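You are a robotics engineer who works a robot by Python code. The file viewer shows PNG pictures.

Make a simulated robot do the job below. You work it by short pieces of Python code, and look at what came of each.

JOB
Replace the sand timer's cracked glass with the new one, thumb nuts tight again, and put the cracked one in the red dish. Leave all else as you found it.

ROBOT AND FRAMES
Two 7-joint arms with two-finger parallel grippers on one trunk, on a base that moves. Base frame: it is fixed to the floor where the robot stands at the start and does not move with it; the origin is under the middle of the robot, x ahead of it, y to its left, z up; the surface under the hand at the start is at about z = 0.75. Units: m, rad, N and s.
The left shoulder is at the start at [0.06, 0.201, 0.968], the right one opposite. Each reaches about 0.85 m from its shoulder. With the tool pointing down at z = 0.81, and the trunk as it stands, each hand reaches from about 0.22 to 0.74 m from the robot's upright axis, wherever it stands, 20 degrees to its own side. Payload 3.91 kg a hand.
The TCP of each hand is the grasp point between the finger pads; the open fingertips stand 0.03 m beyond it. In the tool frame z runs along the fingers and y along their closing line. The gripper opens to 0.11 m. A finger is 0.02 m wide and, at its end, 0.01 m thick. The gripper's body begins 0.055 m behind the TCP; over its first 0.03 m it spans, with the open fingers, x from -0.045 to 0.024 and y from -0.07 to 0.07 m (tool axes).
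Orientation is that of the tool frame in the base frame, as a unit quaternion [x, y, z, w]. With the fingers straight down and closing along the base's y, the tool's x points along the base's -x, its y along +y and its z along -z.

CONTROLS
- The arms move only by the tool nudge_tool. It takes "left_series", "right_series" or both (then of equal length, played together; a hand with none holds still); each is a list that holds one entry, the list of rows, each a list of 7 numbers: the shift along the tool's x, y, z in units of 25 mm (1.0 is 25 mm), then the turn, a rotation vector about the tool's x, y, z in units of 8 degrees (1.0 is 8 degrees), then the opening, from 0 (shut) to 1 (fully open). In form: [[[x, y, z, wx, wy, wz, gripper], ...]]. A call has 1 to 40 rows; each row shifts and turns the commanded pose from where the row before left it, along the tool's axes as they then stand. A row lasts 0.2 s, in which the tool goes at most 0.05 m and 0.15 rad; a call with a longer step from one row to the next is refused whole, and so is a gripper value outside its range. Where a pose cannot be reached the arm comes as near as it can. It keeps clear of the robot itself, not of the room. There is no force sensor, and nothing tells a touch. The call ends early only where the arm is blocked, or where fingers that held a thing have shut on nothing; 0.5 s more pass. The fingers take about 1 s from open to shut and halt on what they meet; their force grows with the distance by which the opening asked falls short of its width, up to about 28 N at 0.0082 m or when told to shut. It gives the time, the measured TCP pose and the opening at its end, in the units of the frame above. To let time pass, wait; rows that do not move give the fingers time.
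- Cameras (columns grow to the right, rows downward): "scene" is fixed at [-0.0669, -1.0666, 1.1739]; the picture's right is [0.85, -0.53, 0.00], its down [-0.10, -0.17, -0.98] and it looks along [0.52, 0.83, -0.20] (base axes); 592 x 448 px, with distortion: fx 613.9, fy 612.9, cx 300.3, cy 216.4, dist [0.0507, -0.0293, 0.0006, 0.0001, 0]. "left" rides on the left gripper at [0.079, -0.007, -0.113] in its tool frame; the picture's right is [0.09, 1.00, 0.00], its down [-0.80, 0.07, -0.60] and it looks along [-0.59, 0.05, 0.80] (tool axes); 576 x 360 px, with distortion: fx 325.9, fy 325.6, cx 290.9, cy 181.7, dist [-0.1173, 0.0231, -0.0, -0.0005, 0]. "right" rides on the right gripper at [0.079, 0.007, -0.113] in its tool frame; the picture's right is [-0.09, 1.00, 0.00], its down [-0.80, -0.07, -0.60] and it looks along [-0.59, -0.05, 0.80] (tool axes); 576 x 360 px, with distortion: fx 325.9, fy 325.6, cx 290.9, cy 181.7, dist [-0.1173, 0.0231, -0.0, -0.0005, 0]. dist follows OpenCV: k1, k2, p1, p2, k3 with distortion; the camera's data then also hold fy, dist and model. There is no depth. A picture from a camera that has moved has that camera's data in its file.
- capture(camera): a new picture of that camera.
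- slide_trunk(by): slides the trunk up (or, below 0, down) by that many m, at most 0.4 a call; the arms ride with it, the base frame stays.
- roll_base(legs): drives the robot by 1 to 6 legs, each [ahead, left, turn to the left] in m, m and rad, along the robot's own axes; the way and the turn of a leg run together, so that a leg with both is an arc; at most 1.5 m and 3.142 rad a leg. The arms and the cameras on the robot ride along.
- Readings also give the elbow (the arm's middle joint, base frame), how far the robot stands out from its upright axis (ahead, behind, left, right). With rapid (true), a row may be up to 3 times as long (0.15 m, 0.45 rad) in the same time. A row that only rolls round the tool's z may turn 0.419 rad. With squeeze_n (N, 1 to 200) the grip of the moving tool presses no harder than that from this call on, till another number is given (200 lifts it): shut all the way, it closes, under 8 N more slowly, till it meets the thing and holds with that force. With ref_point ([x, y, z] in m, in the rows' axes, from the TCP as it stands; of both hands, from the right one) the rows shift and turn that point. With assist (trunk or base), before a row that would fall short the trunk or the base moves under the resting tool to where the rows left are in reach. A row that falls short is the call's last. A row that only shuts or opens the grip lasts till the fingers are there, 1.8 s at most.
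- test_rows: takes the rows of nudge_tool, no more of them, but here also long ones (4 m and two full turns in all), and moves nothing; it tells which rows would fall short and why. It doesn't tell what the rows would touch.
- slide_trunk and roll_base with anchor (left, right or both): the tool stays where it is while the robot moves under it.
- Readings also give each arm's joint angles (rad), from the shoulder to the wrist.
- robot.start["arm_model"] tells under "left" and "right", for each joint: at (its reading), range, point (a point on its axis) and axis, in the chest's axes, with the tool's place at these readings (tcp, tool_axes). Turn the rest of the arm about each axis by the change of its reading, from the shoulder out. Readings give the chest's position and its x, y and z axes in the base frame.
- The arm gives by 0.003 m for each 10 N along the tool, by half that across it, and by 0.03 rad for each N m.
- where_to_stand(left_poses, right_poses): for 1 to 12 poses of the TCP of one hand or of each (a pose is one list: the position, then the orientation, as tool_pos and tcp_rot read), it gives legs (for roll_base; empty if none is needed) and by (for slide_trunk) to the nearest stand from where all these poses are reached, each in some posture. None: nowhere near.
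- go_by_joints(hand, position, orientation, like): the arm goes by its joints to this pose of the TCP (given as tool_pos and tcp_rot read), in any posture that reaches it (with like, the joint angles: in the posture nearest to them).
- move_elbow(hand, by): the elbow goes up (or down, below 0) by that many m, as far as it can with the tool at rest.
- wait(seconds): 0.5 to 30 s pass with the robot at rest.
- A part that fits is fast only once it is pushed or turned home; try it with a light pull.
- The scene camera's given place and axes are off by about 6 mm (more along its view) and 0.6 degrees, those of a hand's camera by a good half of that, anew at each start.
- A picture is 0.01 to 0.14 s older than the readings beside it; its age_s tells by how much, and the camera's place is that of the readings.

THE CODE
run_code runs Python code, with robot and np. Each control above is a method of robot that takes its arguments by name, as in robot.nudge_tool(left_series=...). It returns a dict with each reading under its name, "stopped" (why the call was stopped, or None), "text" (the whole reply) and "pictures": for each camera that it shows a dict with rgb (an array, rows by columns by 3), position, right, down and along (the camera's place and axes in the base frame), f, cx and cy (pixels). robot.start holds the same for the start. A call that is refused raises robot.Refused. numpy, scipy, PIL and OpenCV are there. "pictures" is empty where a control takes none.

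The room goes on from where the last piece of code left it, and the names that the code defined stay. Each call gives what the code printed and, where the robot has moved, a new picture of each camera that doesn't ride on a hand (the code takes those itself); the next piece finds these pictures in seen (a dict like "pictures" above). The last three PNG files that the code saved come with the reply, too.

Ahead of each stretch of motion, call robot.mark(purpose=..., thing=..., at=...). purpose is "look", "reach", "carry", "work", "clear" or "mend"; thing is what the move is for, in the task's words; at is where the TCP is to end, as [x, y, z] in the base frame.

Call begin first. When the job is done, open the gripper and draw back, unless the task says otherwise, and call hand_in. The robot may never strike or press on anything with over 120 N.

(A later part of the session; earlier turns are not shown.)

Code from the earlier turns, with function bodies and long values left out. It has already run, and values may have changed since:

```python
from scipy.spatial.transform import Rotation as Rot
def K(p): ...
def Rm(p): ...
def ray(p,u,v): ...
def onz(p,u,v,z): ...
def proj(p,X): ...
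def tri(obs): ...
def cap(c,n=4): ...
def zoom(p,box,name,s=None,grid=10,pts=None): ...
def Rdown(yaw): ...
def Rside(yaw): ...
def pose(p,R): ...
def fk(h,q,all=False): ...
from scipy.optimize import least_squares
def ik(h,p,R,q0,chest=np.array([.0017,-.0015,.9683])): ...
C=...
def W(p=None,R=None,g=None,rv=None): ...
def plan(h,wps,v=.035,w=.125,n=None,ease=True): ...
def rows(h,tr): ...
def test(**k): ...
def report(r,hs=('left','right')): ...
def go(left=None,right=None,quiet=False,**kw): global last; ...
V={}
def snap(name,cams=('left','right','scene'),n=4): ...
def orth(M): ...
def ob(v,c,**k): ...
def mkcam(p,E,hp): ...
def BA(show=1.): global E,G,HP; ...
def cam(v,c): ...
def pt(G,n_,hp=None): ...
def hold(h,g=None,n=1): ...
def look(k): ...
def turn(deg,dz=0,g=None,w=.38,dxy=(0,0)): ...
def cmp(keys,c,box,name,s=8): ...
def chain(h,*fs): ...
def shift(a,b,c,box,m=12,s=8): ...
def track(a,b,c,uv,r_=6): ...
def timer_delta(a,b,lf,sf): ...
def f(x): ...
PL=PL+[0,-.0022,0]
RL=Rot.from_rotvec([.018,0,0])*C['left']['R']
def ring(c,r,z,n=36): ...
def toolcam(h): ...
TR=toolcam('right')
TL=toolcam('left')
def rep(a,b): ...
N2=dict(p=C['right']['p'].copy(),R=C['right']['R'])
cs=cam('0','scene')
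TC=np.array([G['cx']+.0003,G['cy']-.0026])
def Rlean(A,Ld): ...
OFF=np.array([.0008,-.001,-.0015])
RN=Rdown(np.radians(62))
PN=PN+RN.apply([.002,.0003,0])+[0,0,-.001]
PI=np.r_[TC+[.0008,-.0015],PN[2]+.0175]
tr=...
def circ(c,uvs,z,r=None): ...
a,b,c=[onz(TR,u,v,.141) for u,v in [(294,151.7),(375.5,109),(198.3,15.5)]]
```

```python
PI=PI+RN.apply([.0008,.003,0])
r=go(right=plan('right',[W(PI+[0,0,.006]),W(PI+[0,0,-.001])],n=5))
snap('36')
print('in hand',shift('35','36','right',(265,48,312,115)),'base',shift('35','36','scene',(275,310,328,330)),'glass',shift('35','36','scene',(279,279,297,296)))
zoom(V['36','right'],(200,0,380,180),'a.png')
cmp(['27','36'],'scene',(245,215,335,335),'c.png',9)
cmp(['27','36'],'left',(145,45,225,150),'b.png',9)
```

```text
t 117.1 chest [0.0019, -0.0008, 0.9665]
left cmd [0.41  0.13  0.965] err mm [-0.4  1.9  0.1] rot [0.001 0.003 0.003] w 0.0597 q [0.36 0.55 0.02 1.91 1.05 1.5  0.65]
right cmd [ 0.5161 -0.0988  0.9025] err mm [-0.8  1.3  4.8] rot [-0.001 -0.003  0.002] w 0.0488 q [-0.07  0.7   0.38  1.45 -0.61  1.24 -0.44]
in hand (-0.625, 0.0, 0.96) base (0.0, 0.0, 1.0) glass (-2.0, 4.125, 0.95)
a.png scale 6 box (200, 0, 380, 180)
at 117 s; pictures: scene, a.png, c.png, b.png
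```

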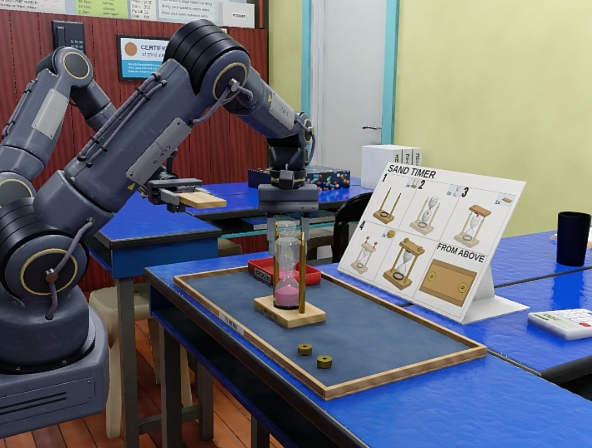

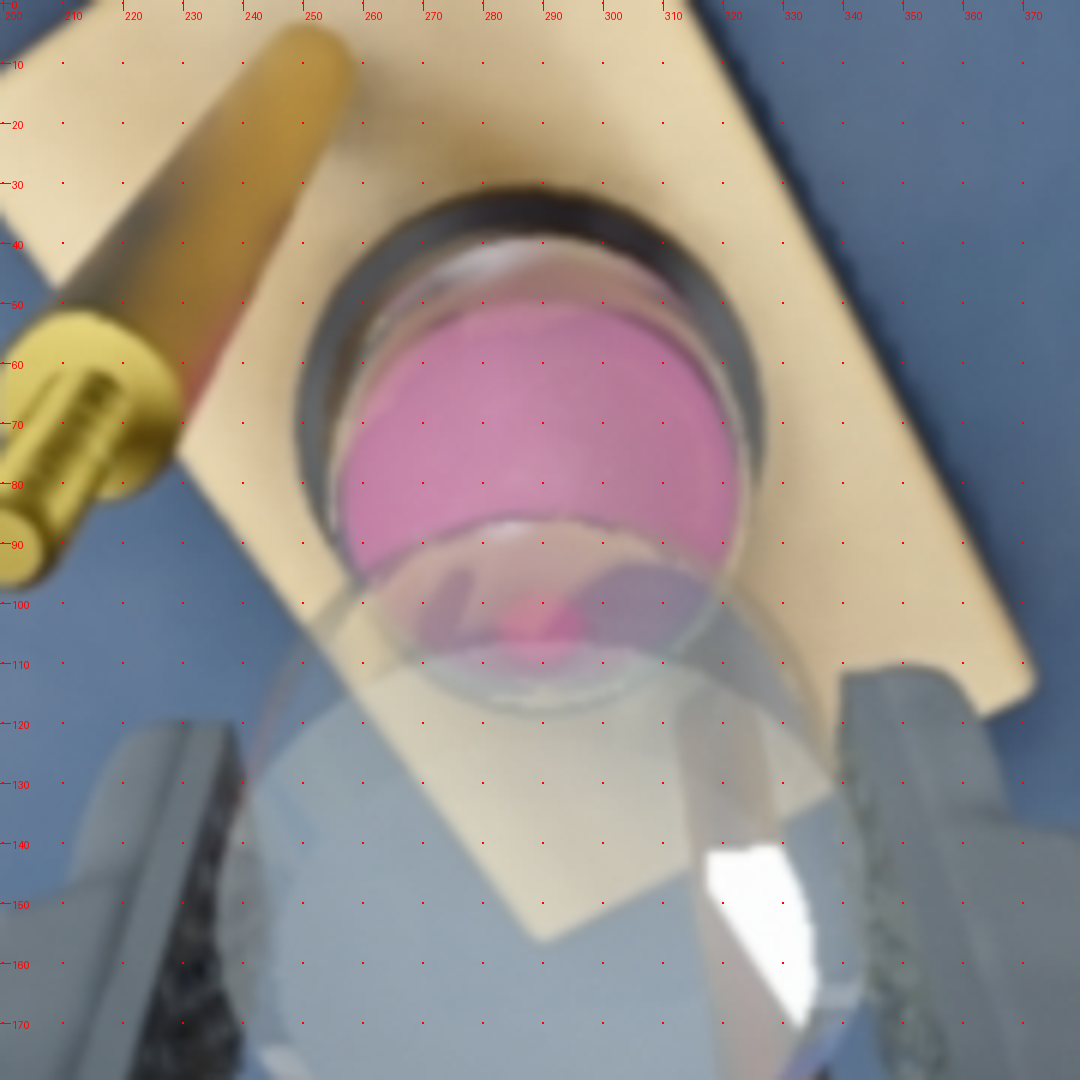

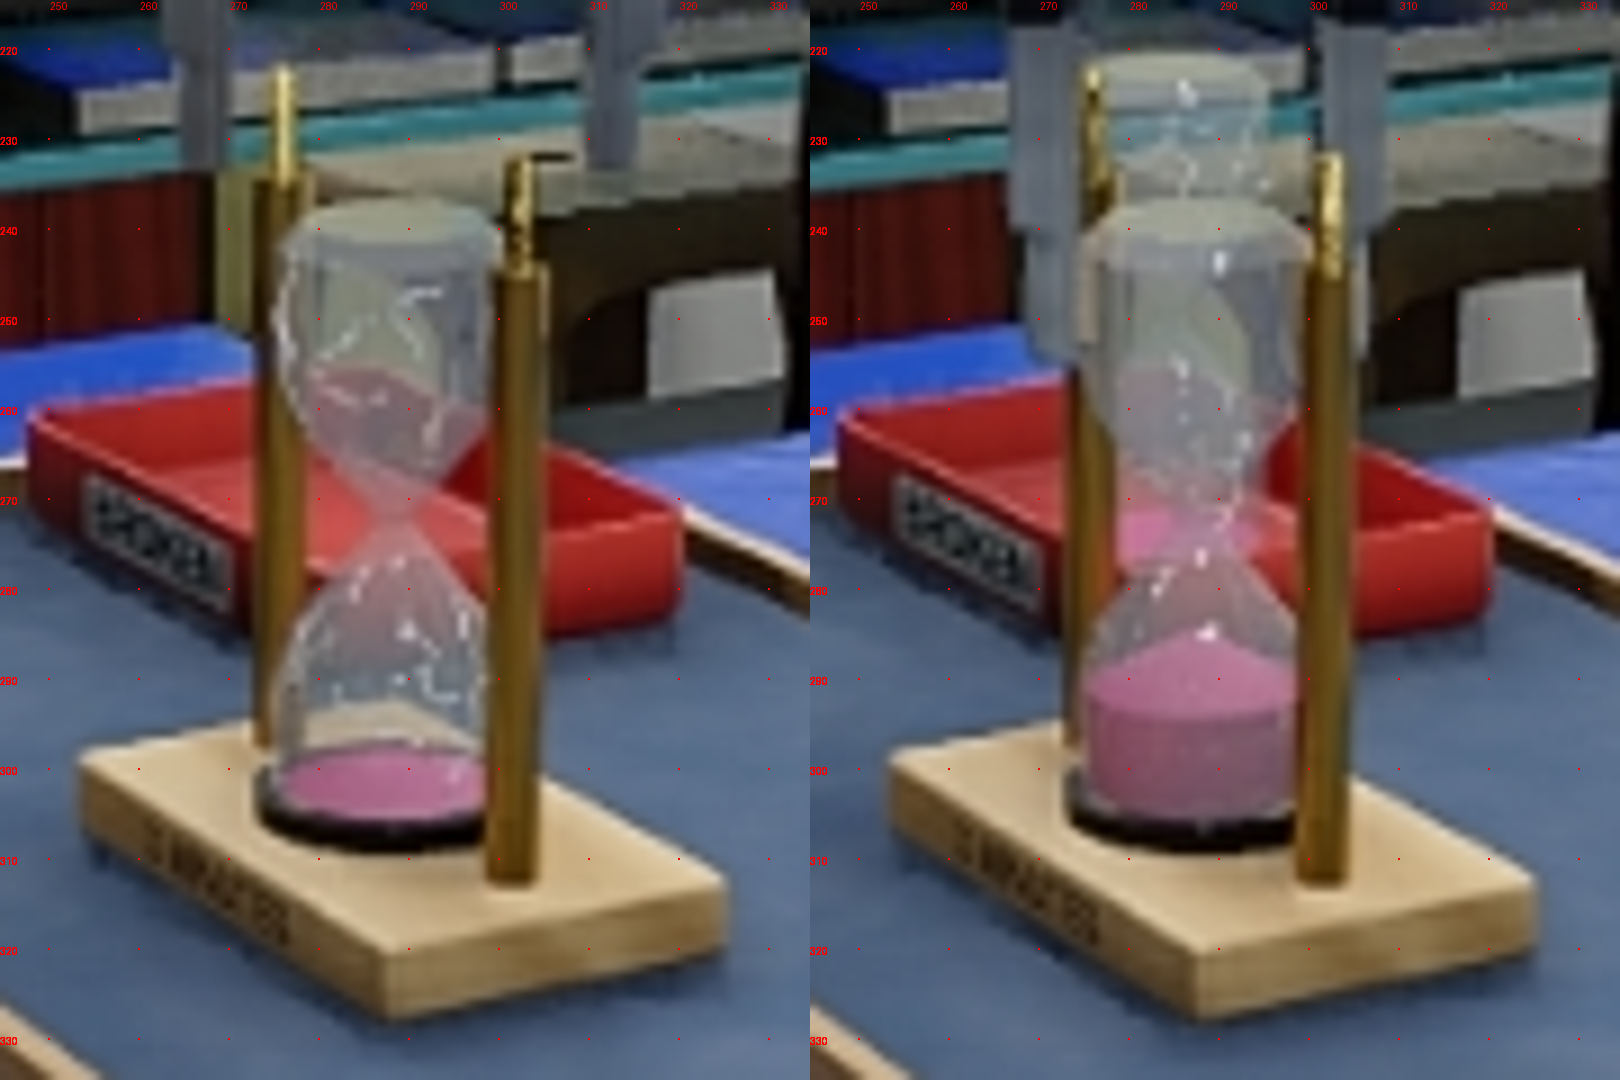

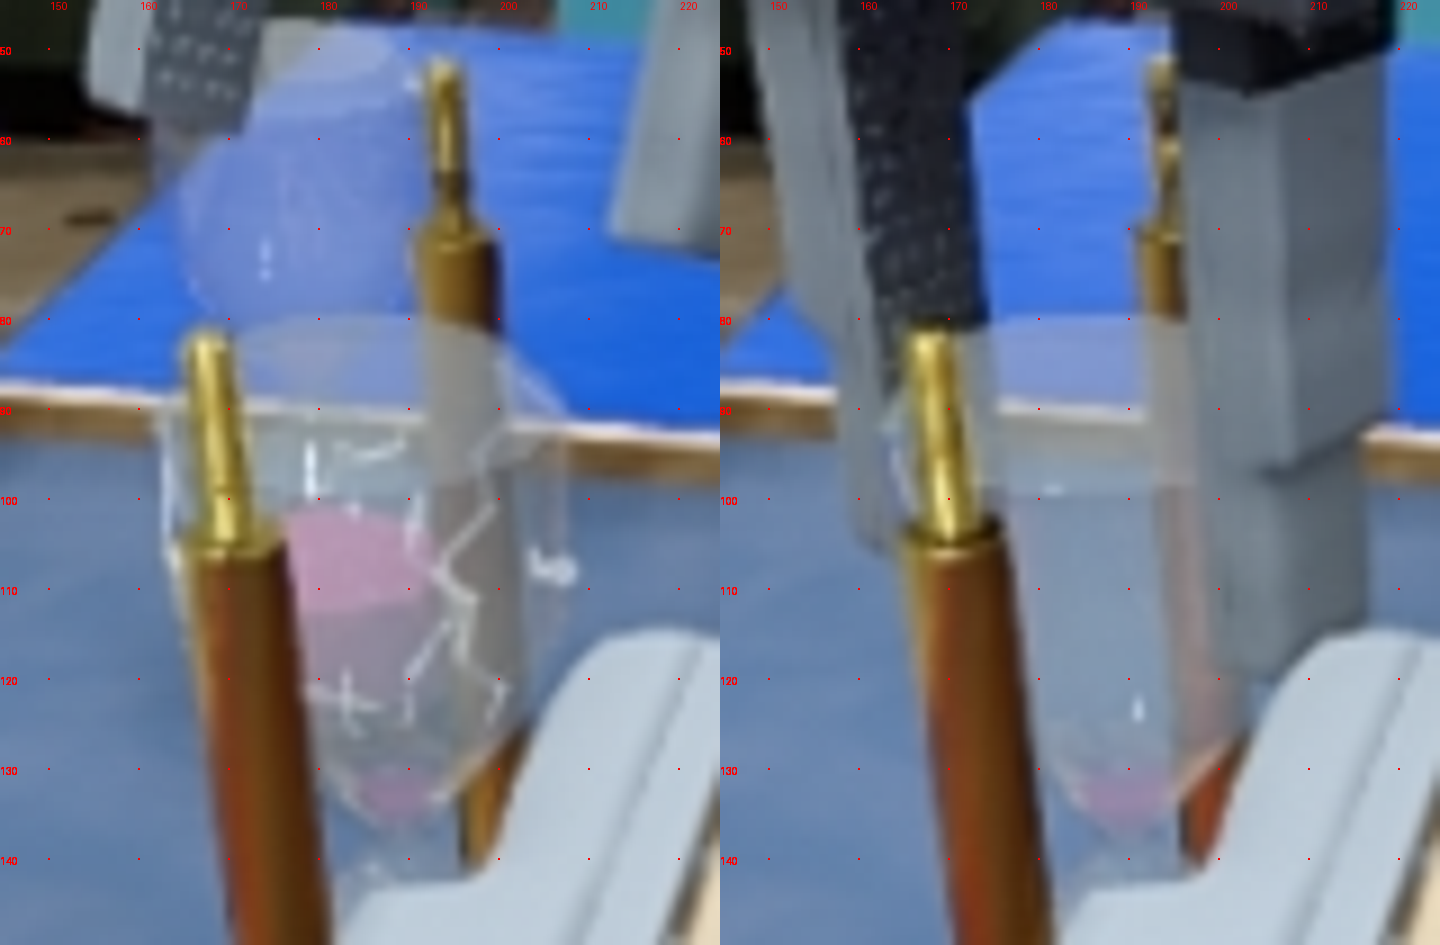

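```python
p=C['right']['p']
robot.mark(purpose='clear',thing='new glass',at=list(map(float,p+[0,0,.075])))
r=go(right=chain('right',lambda:hold('right',.064),lambda:plan('right',[W(p+[0,0,.05]),W(p+[-.012,-.025,.085])],n=4)),quiet=True)
snap('37')
robot.mark(purpose='carry',thing="sand timer's top plate",at=list(map(float,PL)))
tr=plan('right',[W([.47,-.205,.988],Rdown(np.radians(54)),g=.05),W([.448,-.268,.91],N2['R'],g=.04),W(N2['p']+[0,0,.028])],n=12)
tl=plan('left',[W([.45,.07,.965]),W([.508,-.025,.962]),W(PL+[0,0,.034])],n=12)
test(left=tl,right=tr)
r=go(left=tl,right=tr)
snap('38')
print('stud',shift('26','38','left',(270,186,298,220)),'bg',shift('26','38','left',(20,20,100,120)),shift('26','38','left',(400,10,460,80)),shift('26','38','left',(215,10,300,50)),'plate',shift('26','38','left',(245,50,320,75)),'base',shift('26','37','scene',(275,310,328,330)))
cmp(['26','38'],'left',(225,120,345,225),'a.png',7)
zoom(V['38','right'],(200,60,385,205),'b.png',s=5)
cmp(['27','37','38'],'scene',(245,195,335,335),'c.png',6)
```

```text
every row is in reach
t 122.3 chest [0.0022, -0.0016, 0.967]
left cmd [ 0.5189 -0.0341  0.946 ] err mm [ 0.5  0.1 -0.4] rot [-0.001  0.003  0.003] w 0.0597 q [0.06 0.9  0.16 1.56 1.25 1.19 0.76]
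right cmd [ 0.445  -0.272   0.8165] err mm [-1.8  3.9  1.3] rot [ 0.004 -0.     0.005] w 0.0403 q [ 0.29  0.51  0.22  1.86 -0.62  0.85 -0.44]
stud (1.125, 3.0, 0.94) bg (-0.375, 0.625, 1.0) (0.125, 0.125, 0.82) (0.0, 0.25, 0.99) plate (-0.125, 0.125, 0.98) base (0.0, 0.0, 0.99)
b.png scale 5 box (200, 60, 385, 205)
at 122 s; pictures: scene, a.png, b.png, c.png
```

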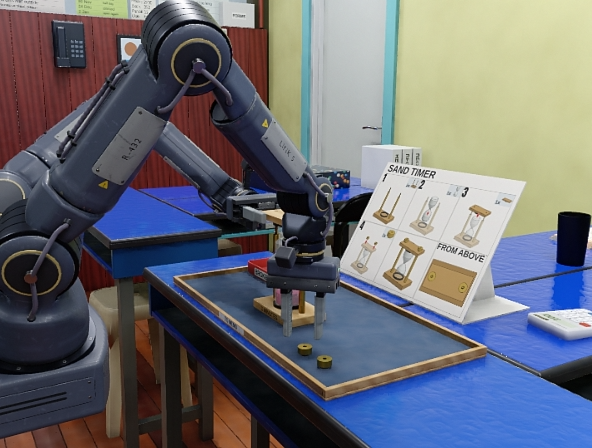

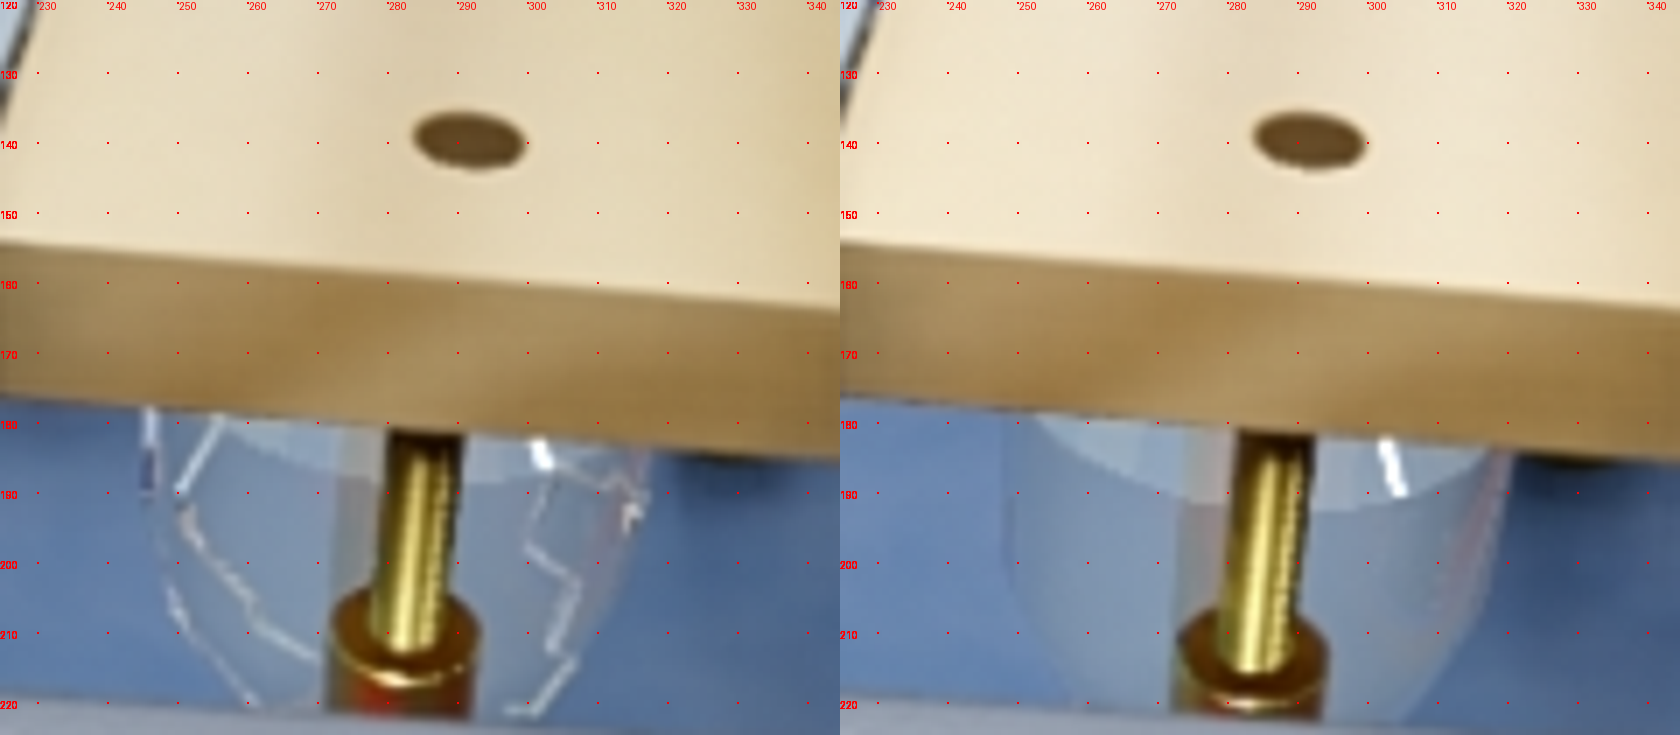

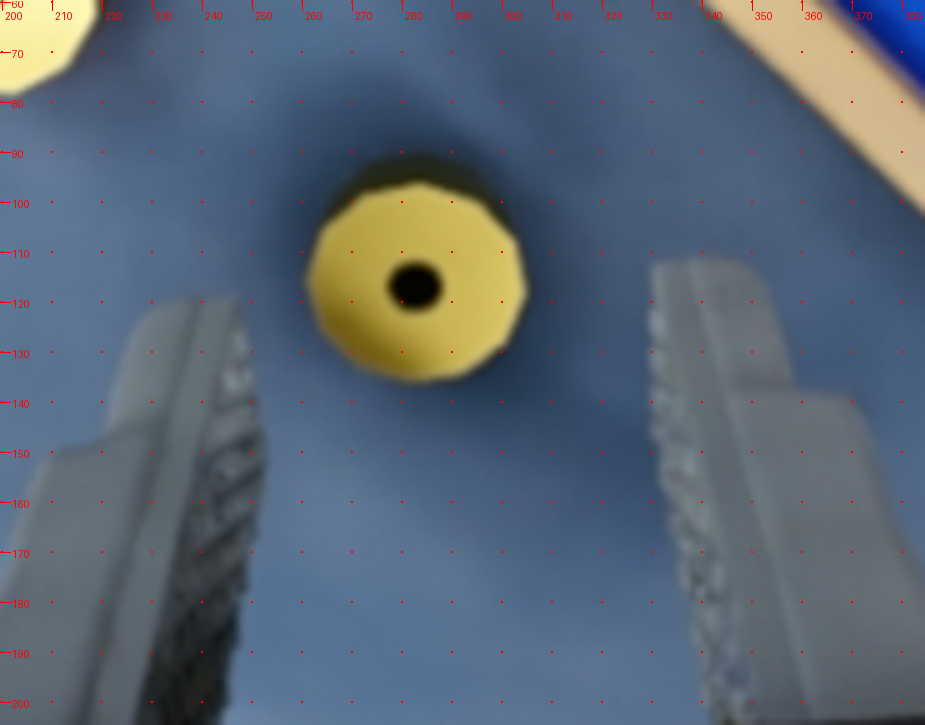

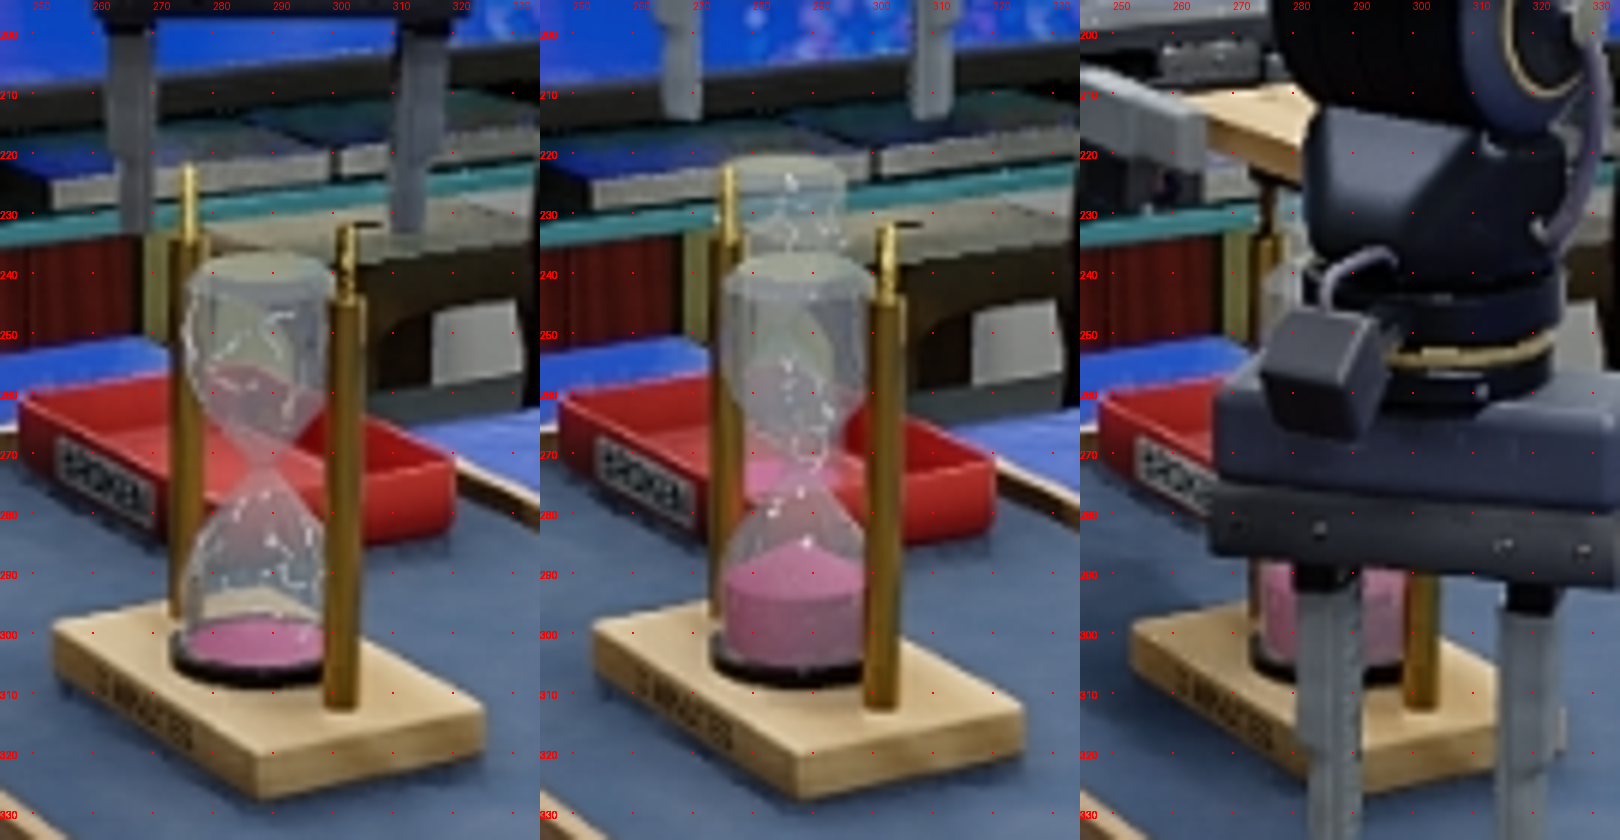

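```python
def onx(c,u,v,x):
    o,d=ray(c,u,v);return o+d*(x-o[0])/d[0]
H=onx(TL,291.6,139.6,.0081);print('hole',H)
up=RL.inv().apply([0,0,1]);print(up)
for k,uv in (('26',(282.5,210.2)),('38',(283.6,213.3))):
    for dz in (.033,.034,.035):
        X=onx(TL,*uv,.0081-.0112-dz); X=X+up*(.0112+dz); print(k,dz,'stud-hole world mm',RL.apply(X-H)*1000)
for k in ('25','26','38'): print(k,shift('18',k,'scene',(240,222,262,238),m=22))
X=PL+[-.04,0,0];print(proj(cs,X+[0,0,.034])-proj(cs,X),proj(cs,X+[0,-.001,0])-proj(cs,X),proj(cs,X+[.001,0,0])-proj(cs,X))
print(shift('26','38','scene',(238,204,260,220)),shift('26','38','scene',(240,152,258,175)))
print('nut',onz(TR,282.7,116.9,.0452),C['right']['R'].apply(onz(TR,282.7,116.9,.0452)))
cmp(['23','24'],'right',(250,100,330,175),'b.png',6)
cmp(['26','38'],'scene',(225,145,285,245),'c.png',10)
```

```text
hole [ 0.0081 -0.      0.0134]
[ 0.9998  0.0004 -0.018 ]
26 0.033 stud-hole world mm [ 0.6752 -0.9453 -0.0242]
26 0.034 stud-hole world mm [ 0.5978 -2.0511 -0.0442]
26 0.035 stud-hole world mm [ 0.5205 -3.1568 -0.0643]
38 0.033 stud-hole world mm [0.0919 1.4656 0.0192]
38 0.034 stud-hole world mm [ 0.0095  0.3806 -0.0005]
38 0.035 stud-hole world mm [-0.0729 -0.7044 -0.0202]
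25 (-0.25, -3.125, 0.96)
26 (-1.0, -17.0, 0.95)
38 (-0.125, -16.75, 0.97)
[[ -0.092  -17.0865]] [[0.2417 0.0965]] [[ 0.454  -0.0556]]
(0.75, 0.125, 0.99) (5.875, -10.5, 0.36)
nut [ 0.0014 -0.004   0.0452] [ 0.0017 -0.0038 -0.0452]
at 122 s; pictures: b.png, c.png
```

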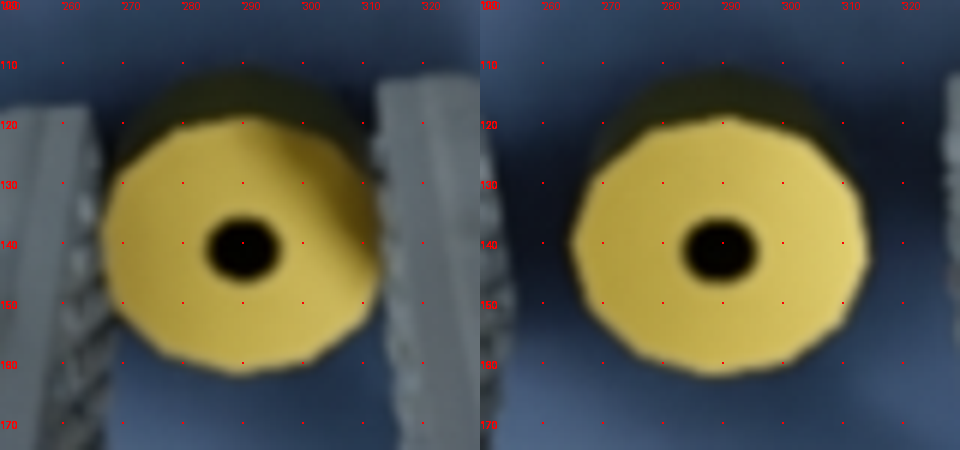

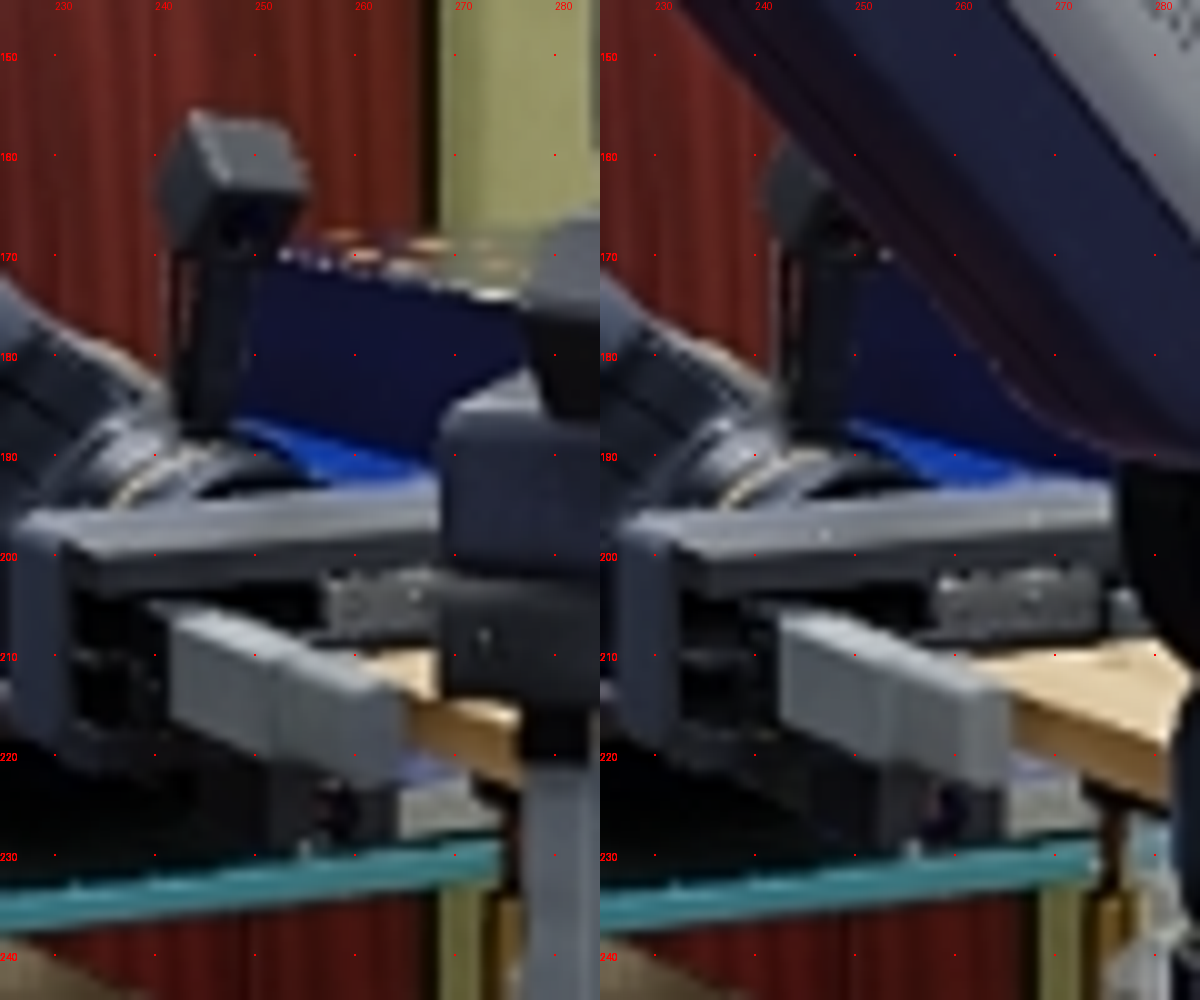

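```python
cc=onz(TR,282.7,116.9,.0452)
for uv in [(283,96),(305,118),(261,116),(294.5,99),(302.5,107.5),(264,105.5)]:
    d=C['right']['R'].apply(onz(TR,*uv,.0452)-cc);print(round(np.degrees(np.arctan2(d[1],d[0]))%30,1),end=' ')
PL2=PL+[0,.001,0]
pn=N2['p']+[.0012,-.003,0]
r=go(left=plan('left',[W(PL2+[0,0,.025])],n=3),right=plan('right',[W(pn+[0,0,.012],Rdown(np.radians(55)),g=.036)],n=3))
snap('39')
print('stud',shift('38','39','left',(270,192,298,221),m=20),shift('18','39','scene',(240,222,262,238),m=22),'bg',shift('23','39','left',(430,0,470,30)),shift('23','38','left',(430,0,470,30)))
cmp(['38','39'],'left',(225,120,345,225),'a.png',7)
zoom(V['39','right'],(200,60,385,205),'b.png',s=5)
```

```text
7.6 6.0 6.3 7.5 6.4 4.9 t 123.5 chest [0.0023, -0.0016, 0.9666]
left cmd [ 0.5189 -0.0331  0.937 ] err mm [1.4 0.8 0.3] rot [0.    0.002 0.   ] w 0.0597 q [0.05 0.92 0.13 1.55 1.26 1.21 0.75]
right cmd [ 0.4462 -0.275   0.8005] err mm [-1.8  3.3  1.8] rot [0.004 0.002 0.003] w 0.0373 q [ 0.33  0.55  0.24  1.85 -0.66  0.83 -0.61]
stud (3.625, -13.875, 0.78) (0.0, -12.75, 0.97) bg (-1.0, 1.75, 0.87) (-1.0, 2.625, 0.81)
b.png scale 5 box (200, 60, 385, 205)
at 124 s; pictures: scene, a.png, b.png
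```

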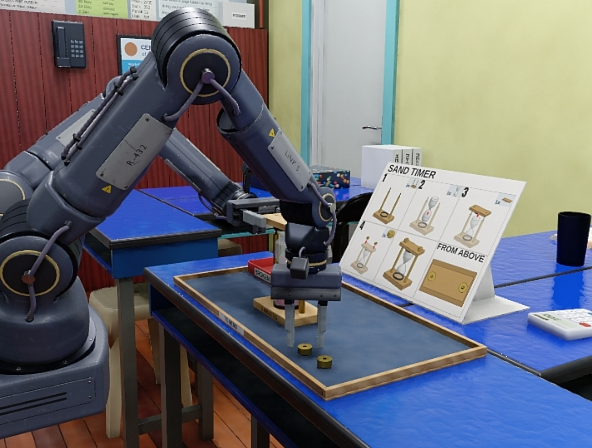

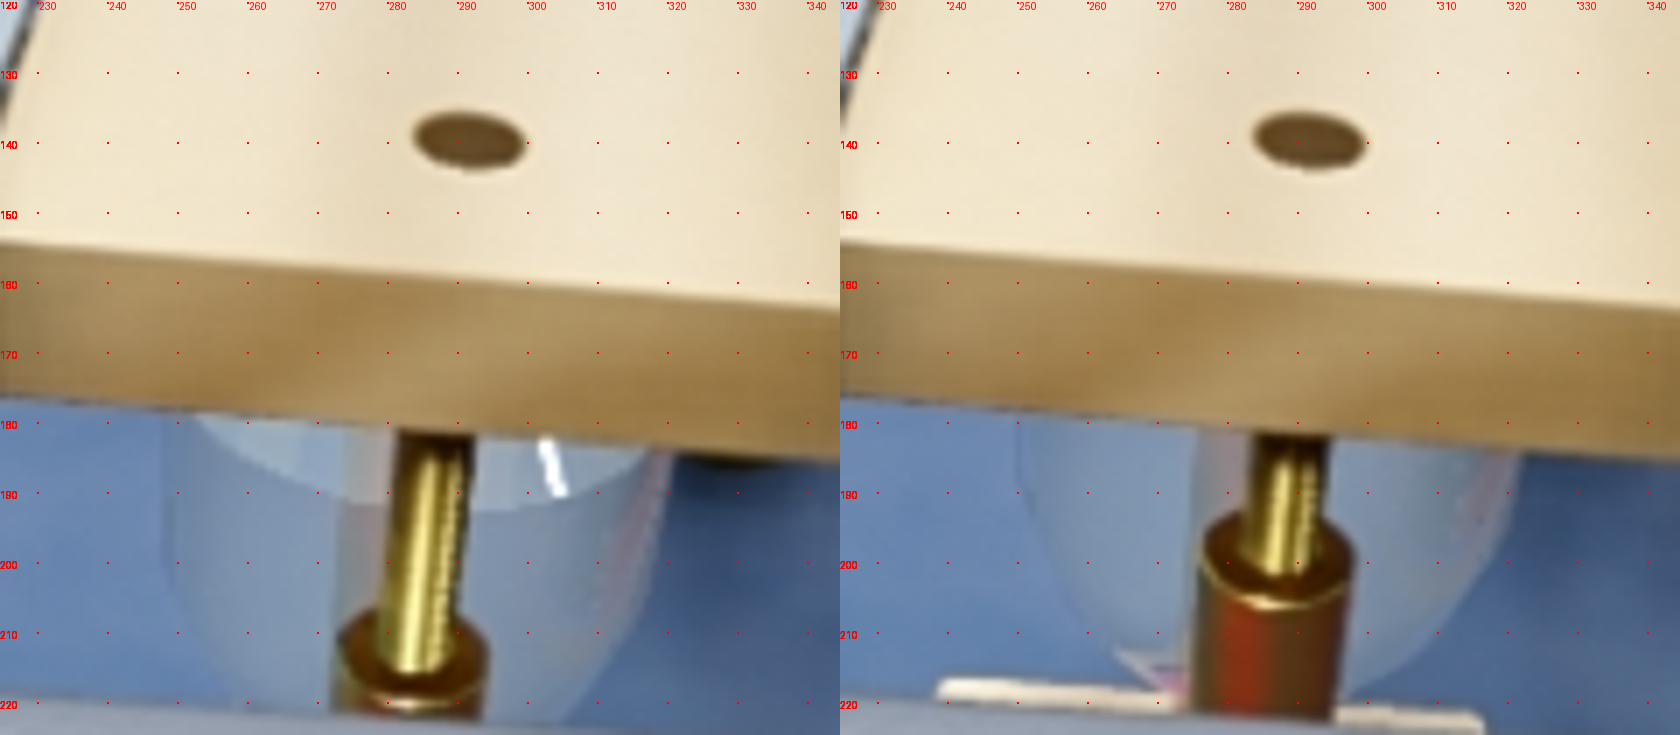

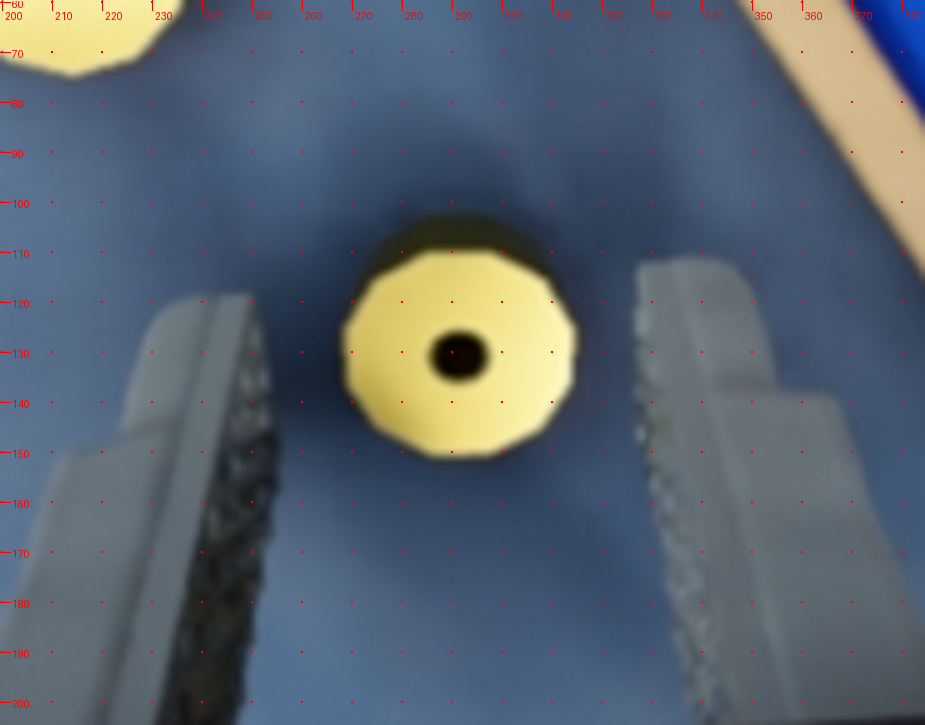

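```python
dz=.0253
X=onx(TL,287.4,199.4,.0081-.0112-dz)+up*(.0112+dz);print('stud-hole mm',RL.apply(X-H)*1000)
def farmid(uvs,dz):
    h=.9193-.7757+dz
    return np.mean([onx(TL,u,v,.0081+.002-h)+up*h for u,v in uvs],0)
print(RL.apply(farmid([(238.5,216.2),(316.3,221.6)],dz)-farmid([(236.9,199.4),(319.2,204.8)],0))*1000)
print('nut',onz(TR,291.5,130.8,.0296))
cmp(['23','39'],'left',(225,190,335,230),'a.png',8)
```

```text
stud-hole mm [-1.2877 -1.0792 -0.0253]
[-0.9724 -1.68   -0.0343]
nut [0.0007 0.0007 0.0296]
at 124 s; pictures: a.png
```

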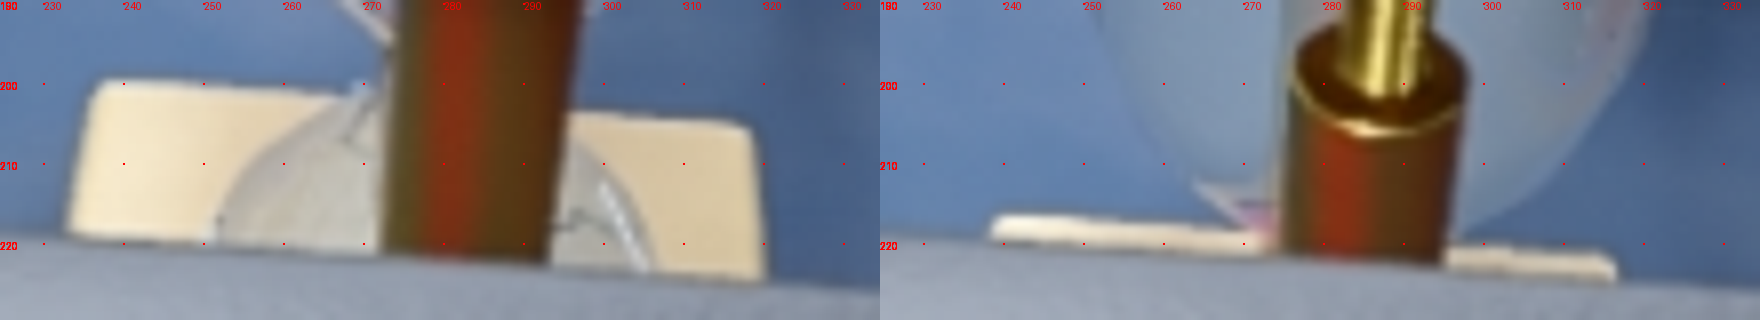

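```python
PL2=PL2+[-.0011,-.0009,0]
pn=pn+C['right']['R'].apply([.0005,.0006,0])+[0,0,.0005]
r=go(left=plan('left',[W(PL2+[0,0,.0235]),W(PL2+[0,0,.014])],n=5,v=.008),right=plan('right',[W(pn,Rdown(np.radians(52)),g=.032)],n=5))
snap('40')
s=shift('18','40','scene',(240,222,262,238),m=22);sp=shift('39','40','left',(245,50,320,75));print(s,sp)
if s[1]>-8.2 and abs(sp[1])<1:
    r=go(left=plan('left',[W(PL2+[0,0,-.001])],n=4))
snap('41')
print(shift('18','41','scene',(240,222,262,238),m=22),shift('23','41','left',(246,51,260,65)),'base',shift('23','41','left',(230,194,246,215)),shift('23','41','left',(308,198,325,218)))
cmp(['23','40','41'],'left',(200,30,380,225),'a.png',3)
zoom(V['41','right'],(200,60,385,205),'b.png',s=5)
cmp(['23','41'],'left',(265,40,320,155),'c.png',9)
```

```text
t 124.8 chest [0.0025, 0.0009, 0.9681]
left cmd [ 0.5178 -0.034   0.926 ] err mm [-0.1  0.7  8.1] rot [-0.022 -0.006  0.002] w 0.0597 q [0.06 0.93 0.14 1.56 1.28 1.21 0.71]
right cmd [ 0.4454 -0.2751  0.789 ] err mm [-2.   2.   2.7] rot [ 0.004 -0.     0.002] w 0.0342 q [ 0.32  0.57  0.22  1.86 -0.67  0.79 -0.55]
(-1.0, -10.875, 0.95) (-0.125, -0.625, 0.96)
(-1.0, -10.875, 0.95) (-0.125, -0.625, 0.91) base (2.75, 12.0, 0.37) (6.375, 2.625, 0.62)
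b.png scale 5 box (200, 60, 385, 205)
at 125 s; pictures: scene, a.png, b.png, c.png
```

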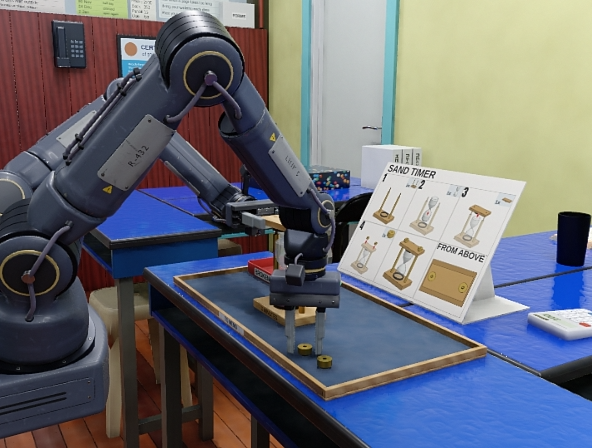

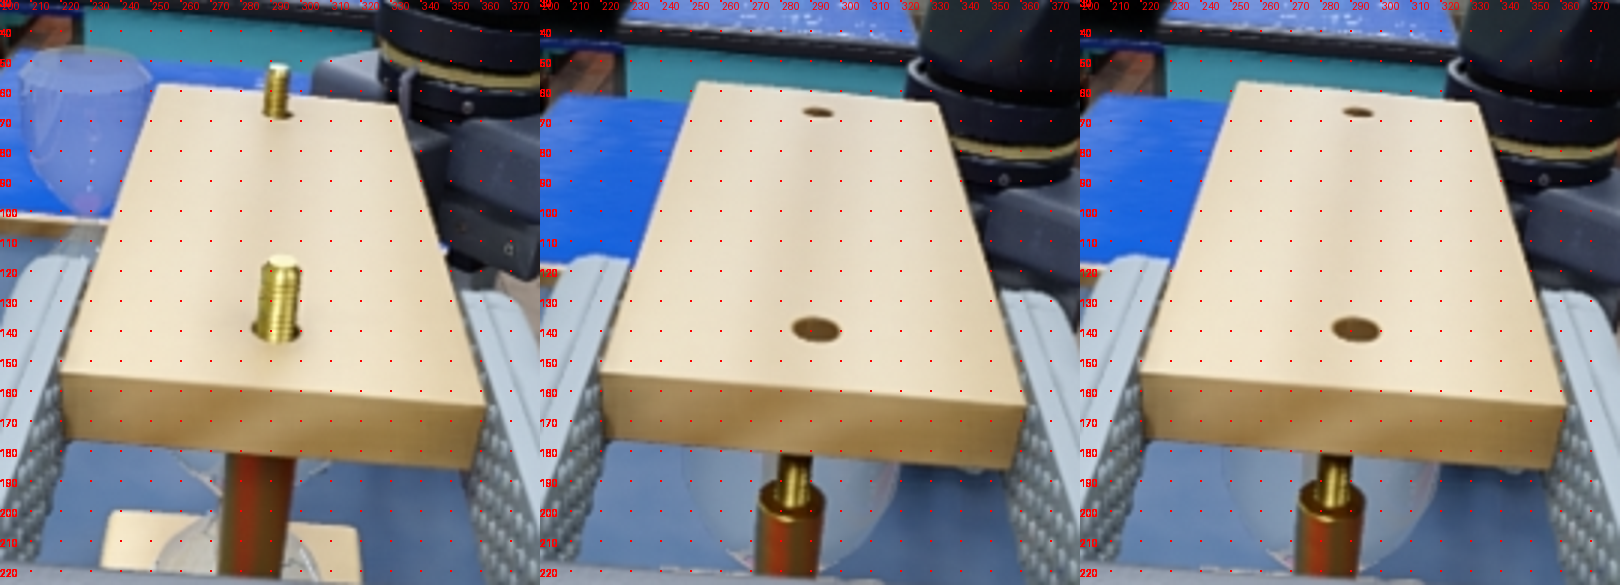

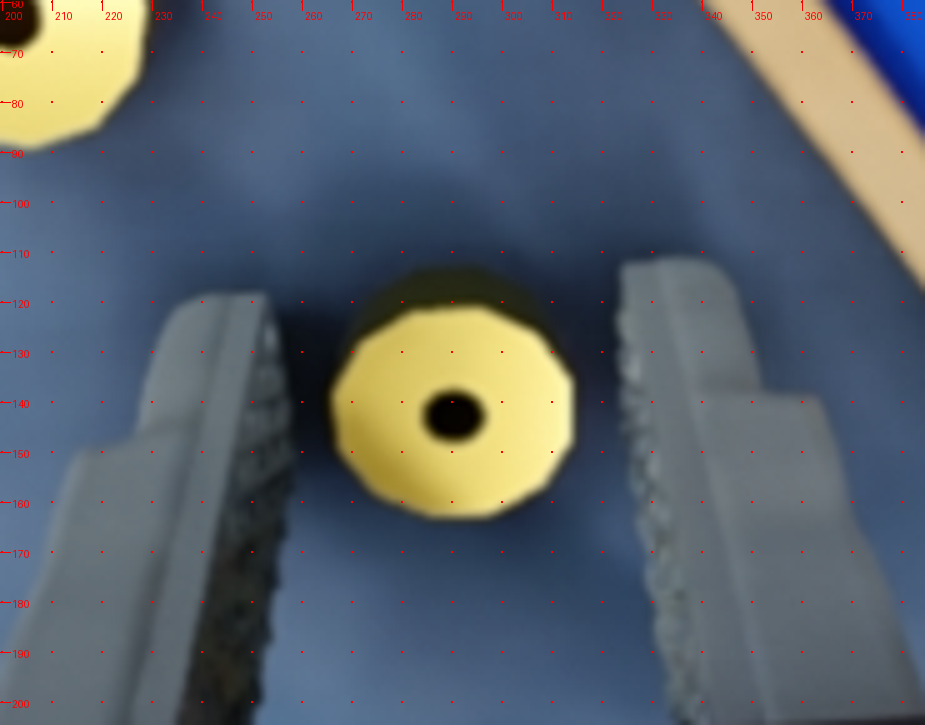

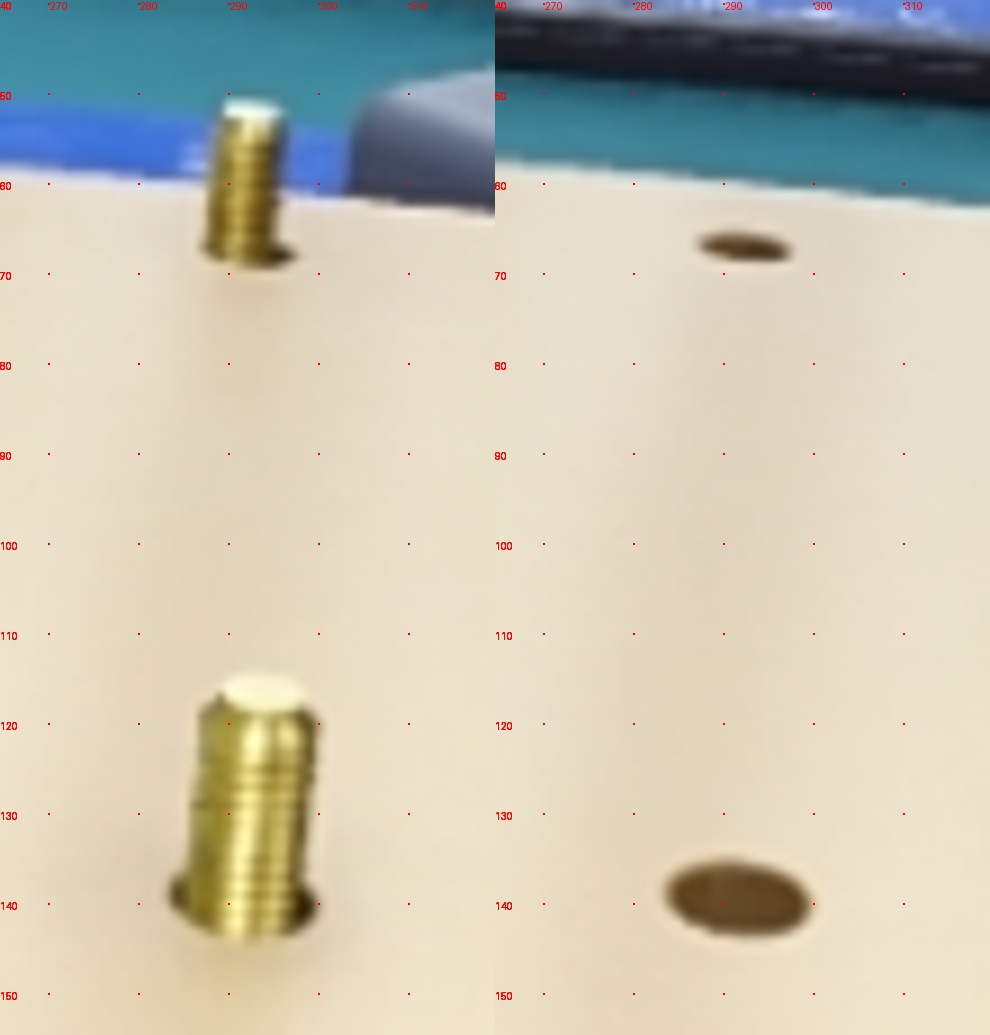

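```python
Ra=Rot.from_rotvec([-.021,-.006,0])*RL;up2=Ra.inv().apply([0,0,1]);print(up2)
for dz in (.021,.022,.023):
    X=onx(TL,284.1,195.6,.0081-.0112-dz)+up2*(dz);Hb=H-up*.0112;print(dz,'stud-hole mm',Ra.apply(X-Hb)*1000)
cmp(['39','41'],'left',(255,165,315,225),'a.png',13)
cmp(['39','41'],'scene',(235,195,295,335),'c.png',8)
print('base',shift('39','41','scene',(250,292,272,318)))
print('stud top in 23',onx(TL,293.8,116.5,.0081+.0107)-H)
```

```text
[ 1.     -0.0061  0.0029]
0.021 stud-hole mm [0.9168 0.7231 0.001 ]
0.022 stud-hole mm [ 0.8376 -0.5111  0.0042]
0.023 stud-hole mm [ 0.7585 -1.7453  0.0075]
base (-0.75, -0.125, 0.94)
stud top in 23 [ 0.0107 -0.      0.0015]
at 125 s; pictures: a.png, c.png
```

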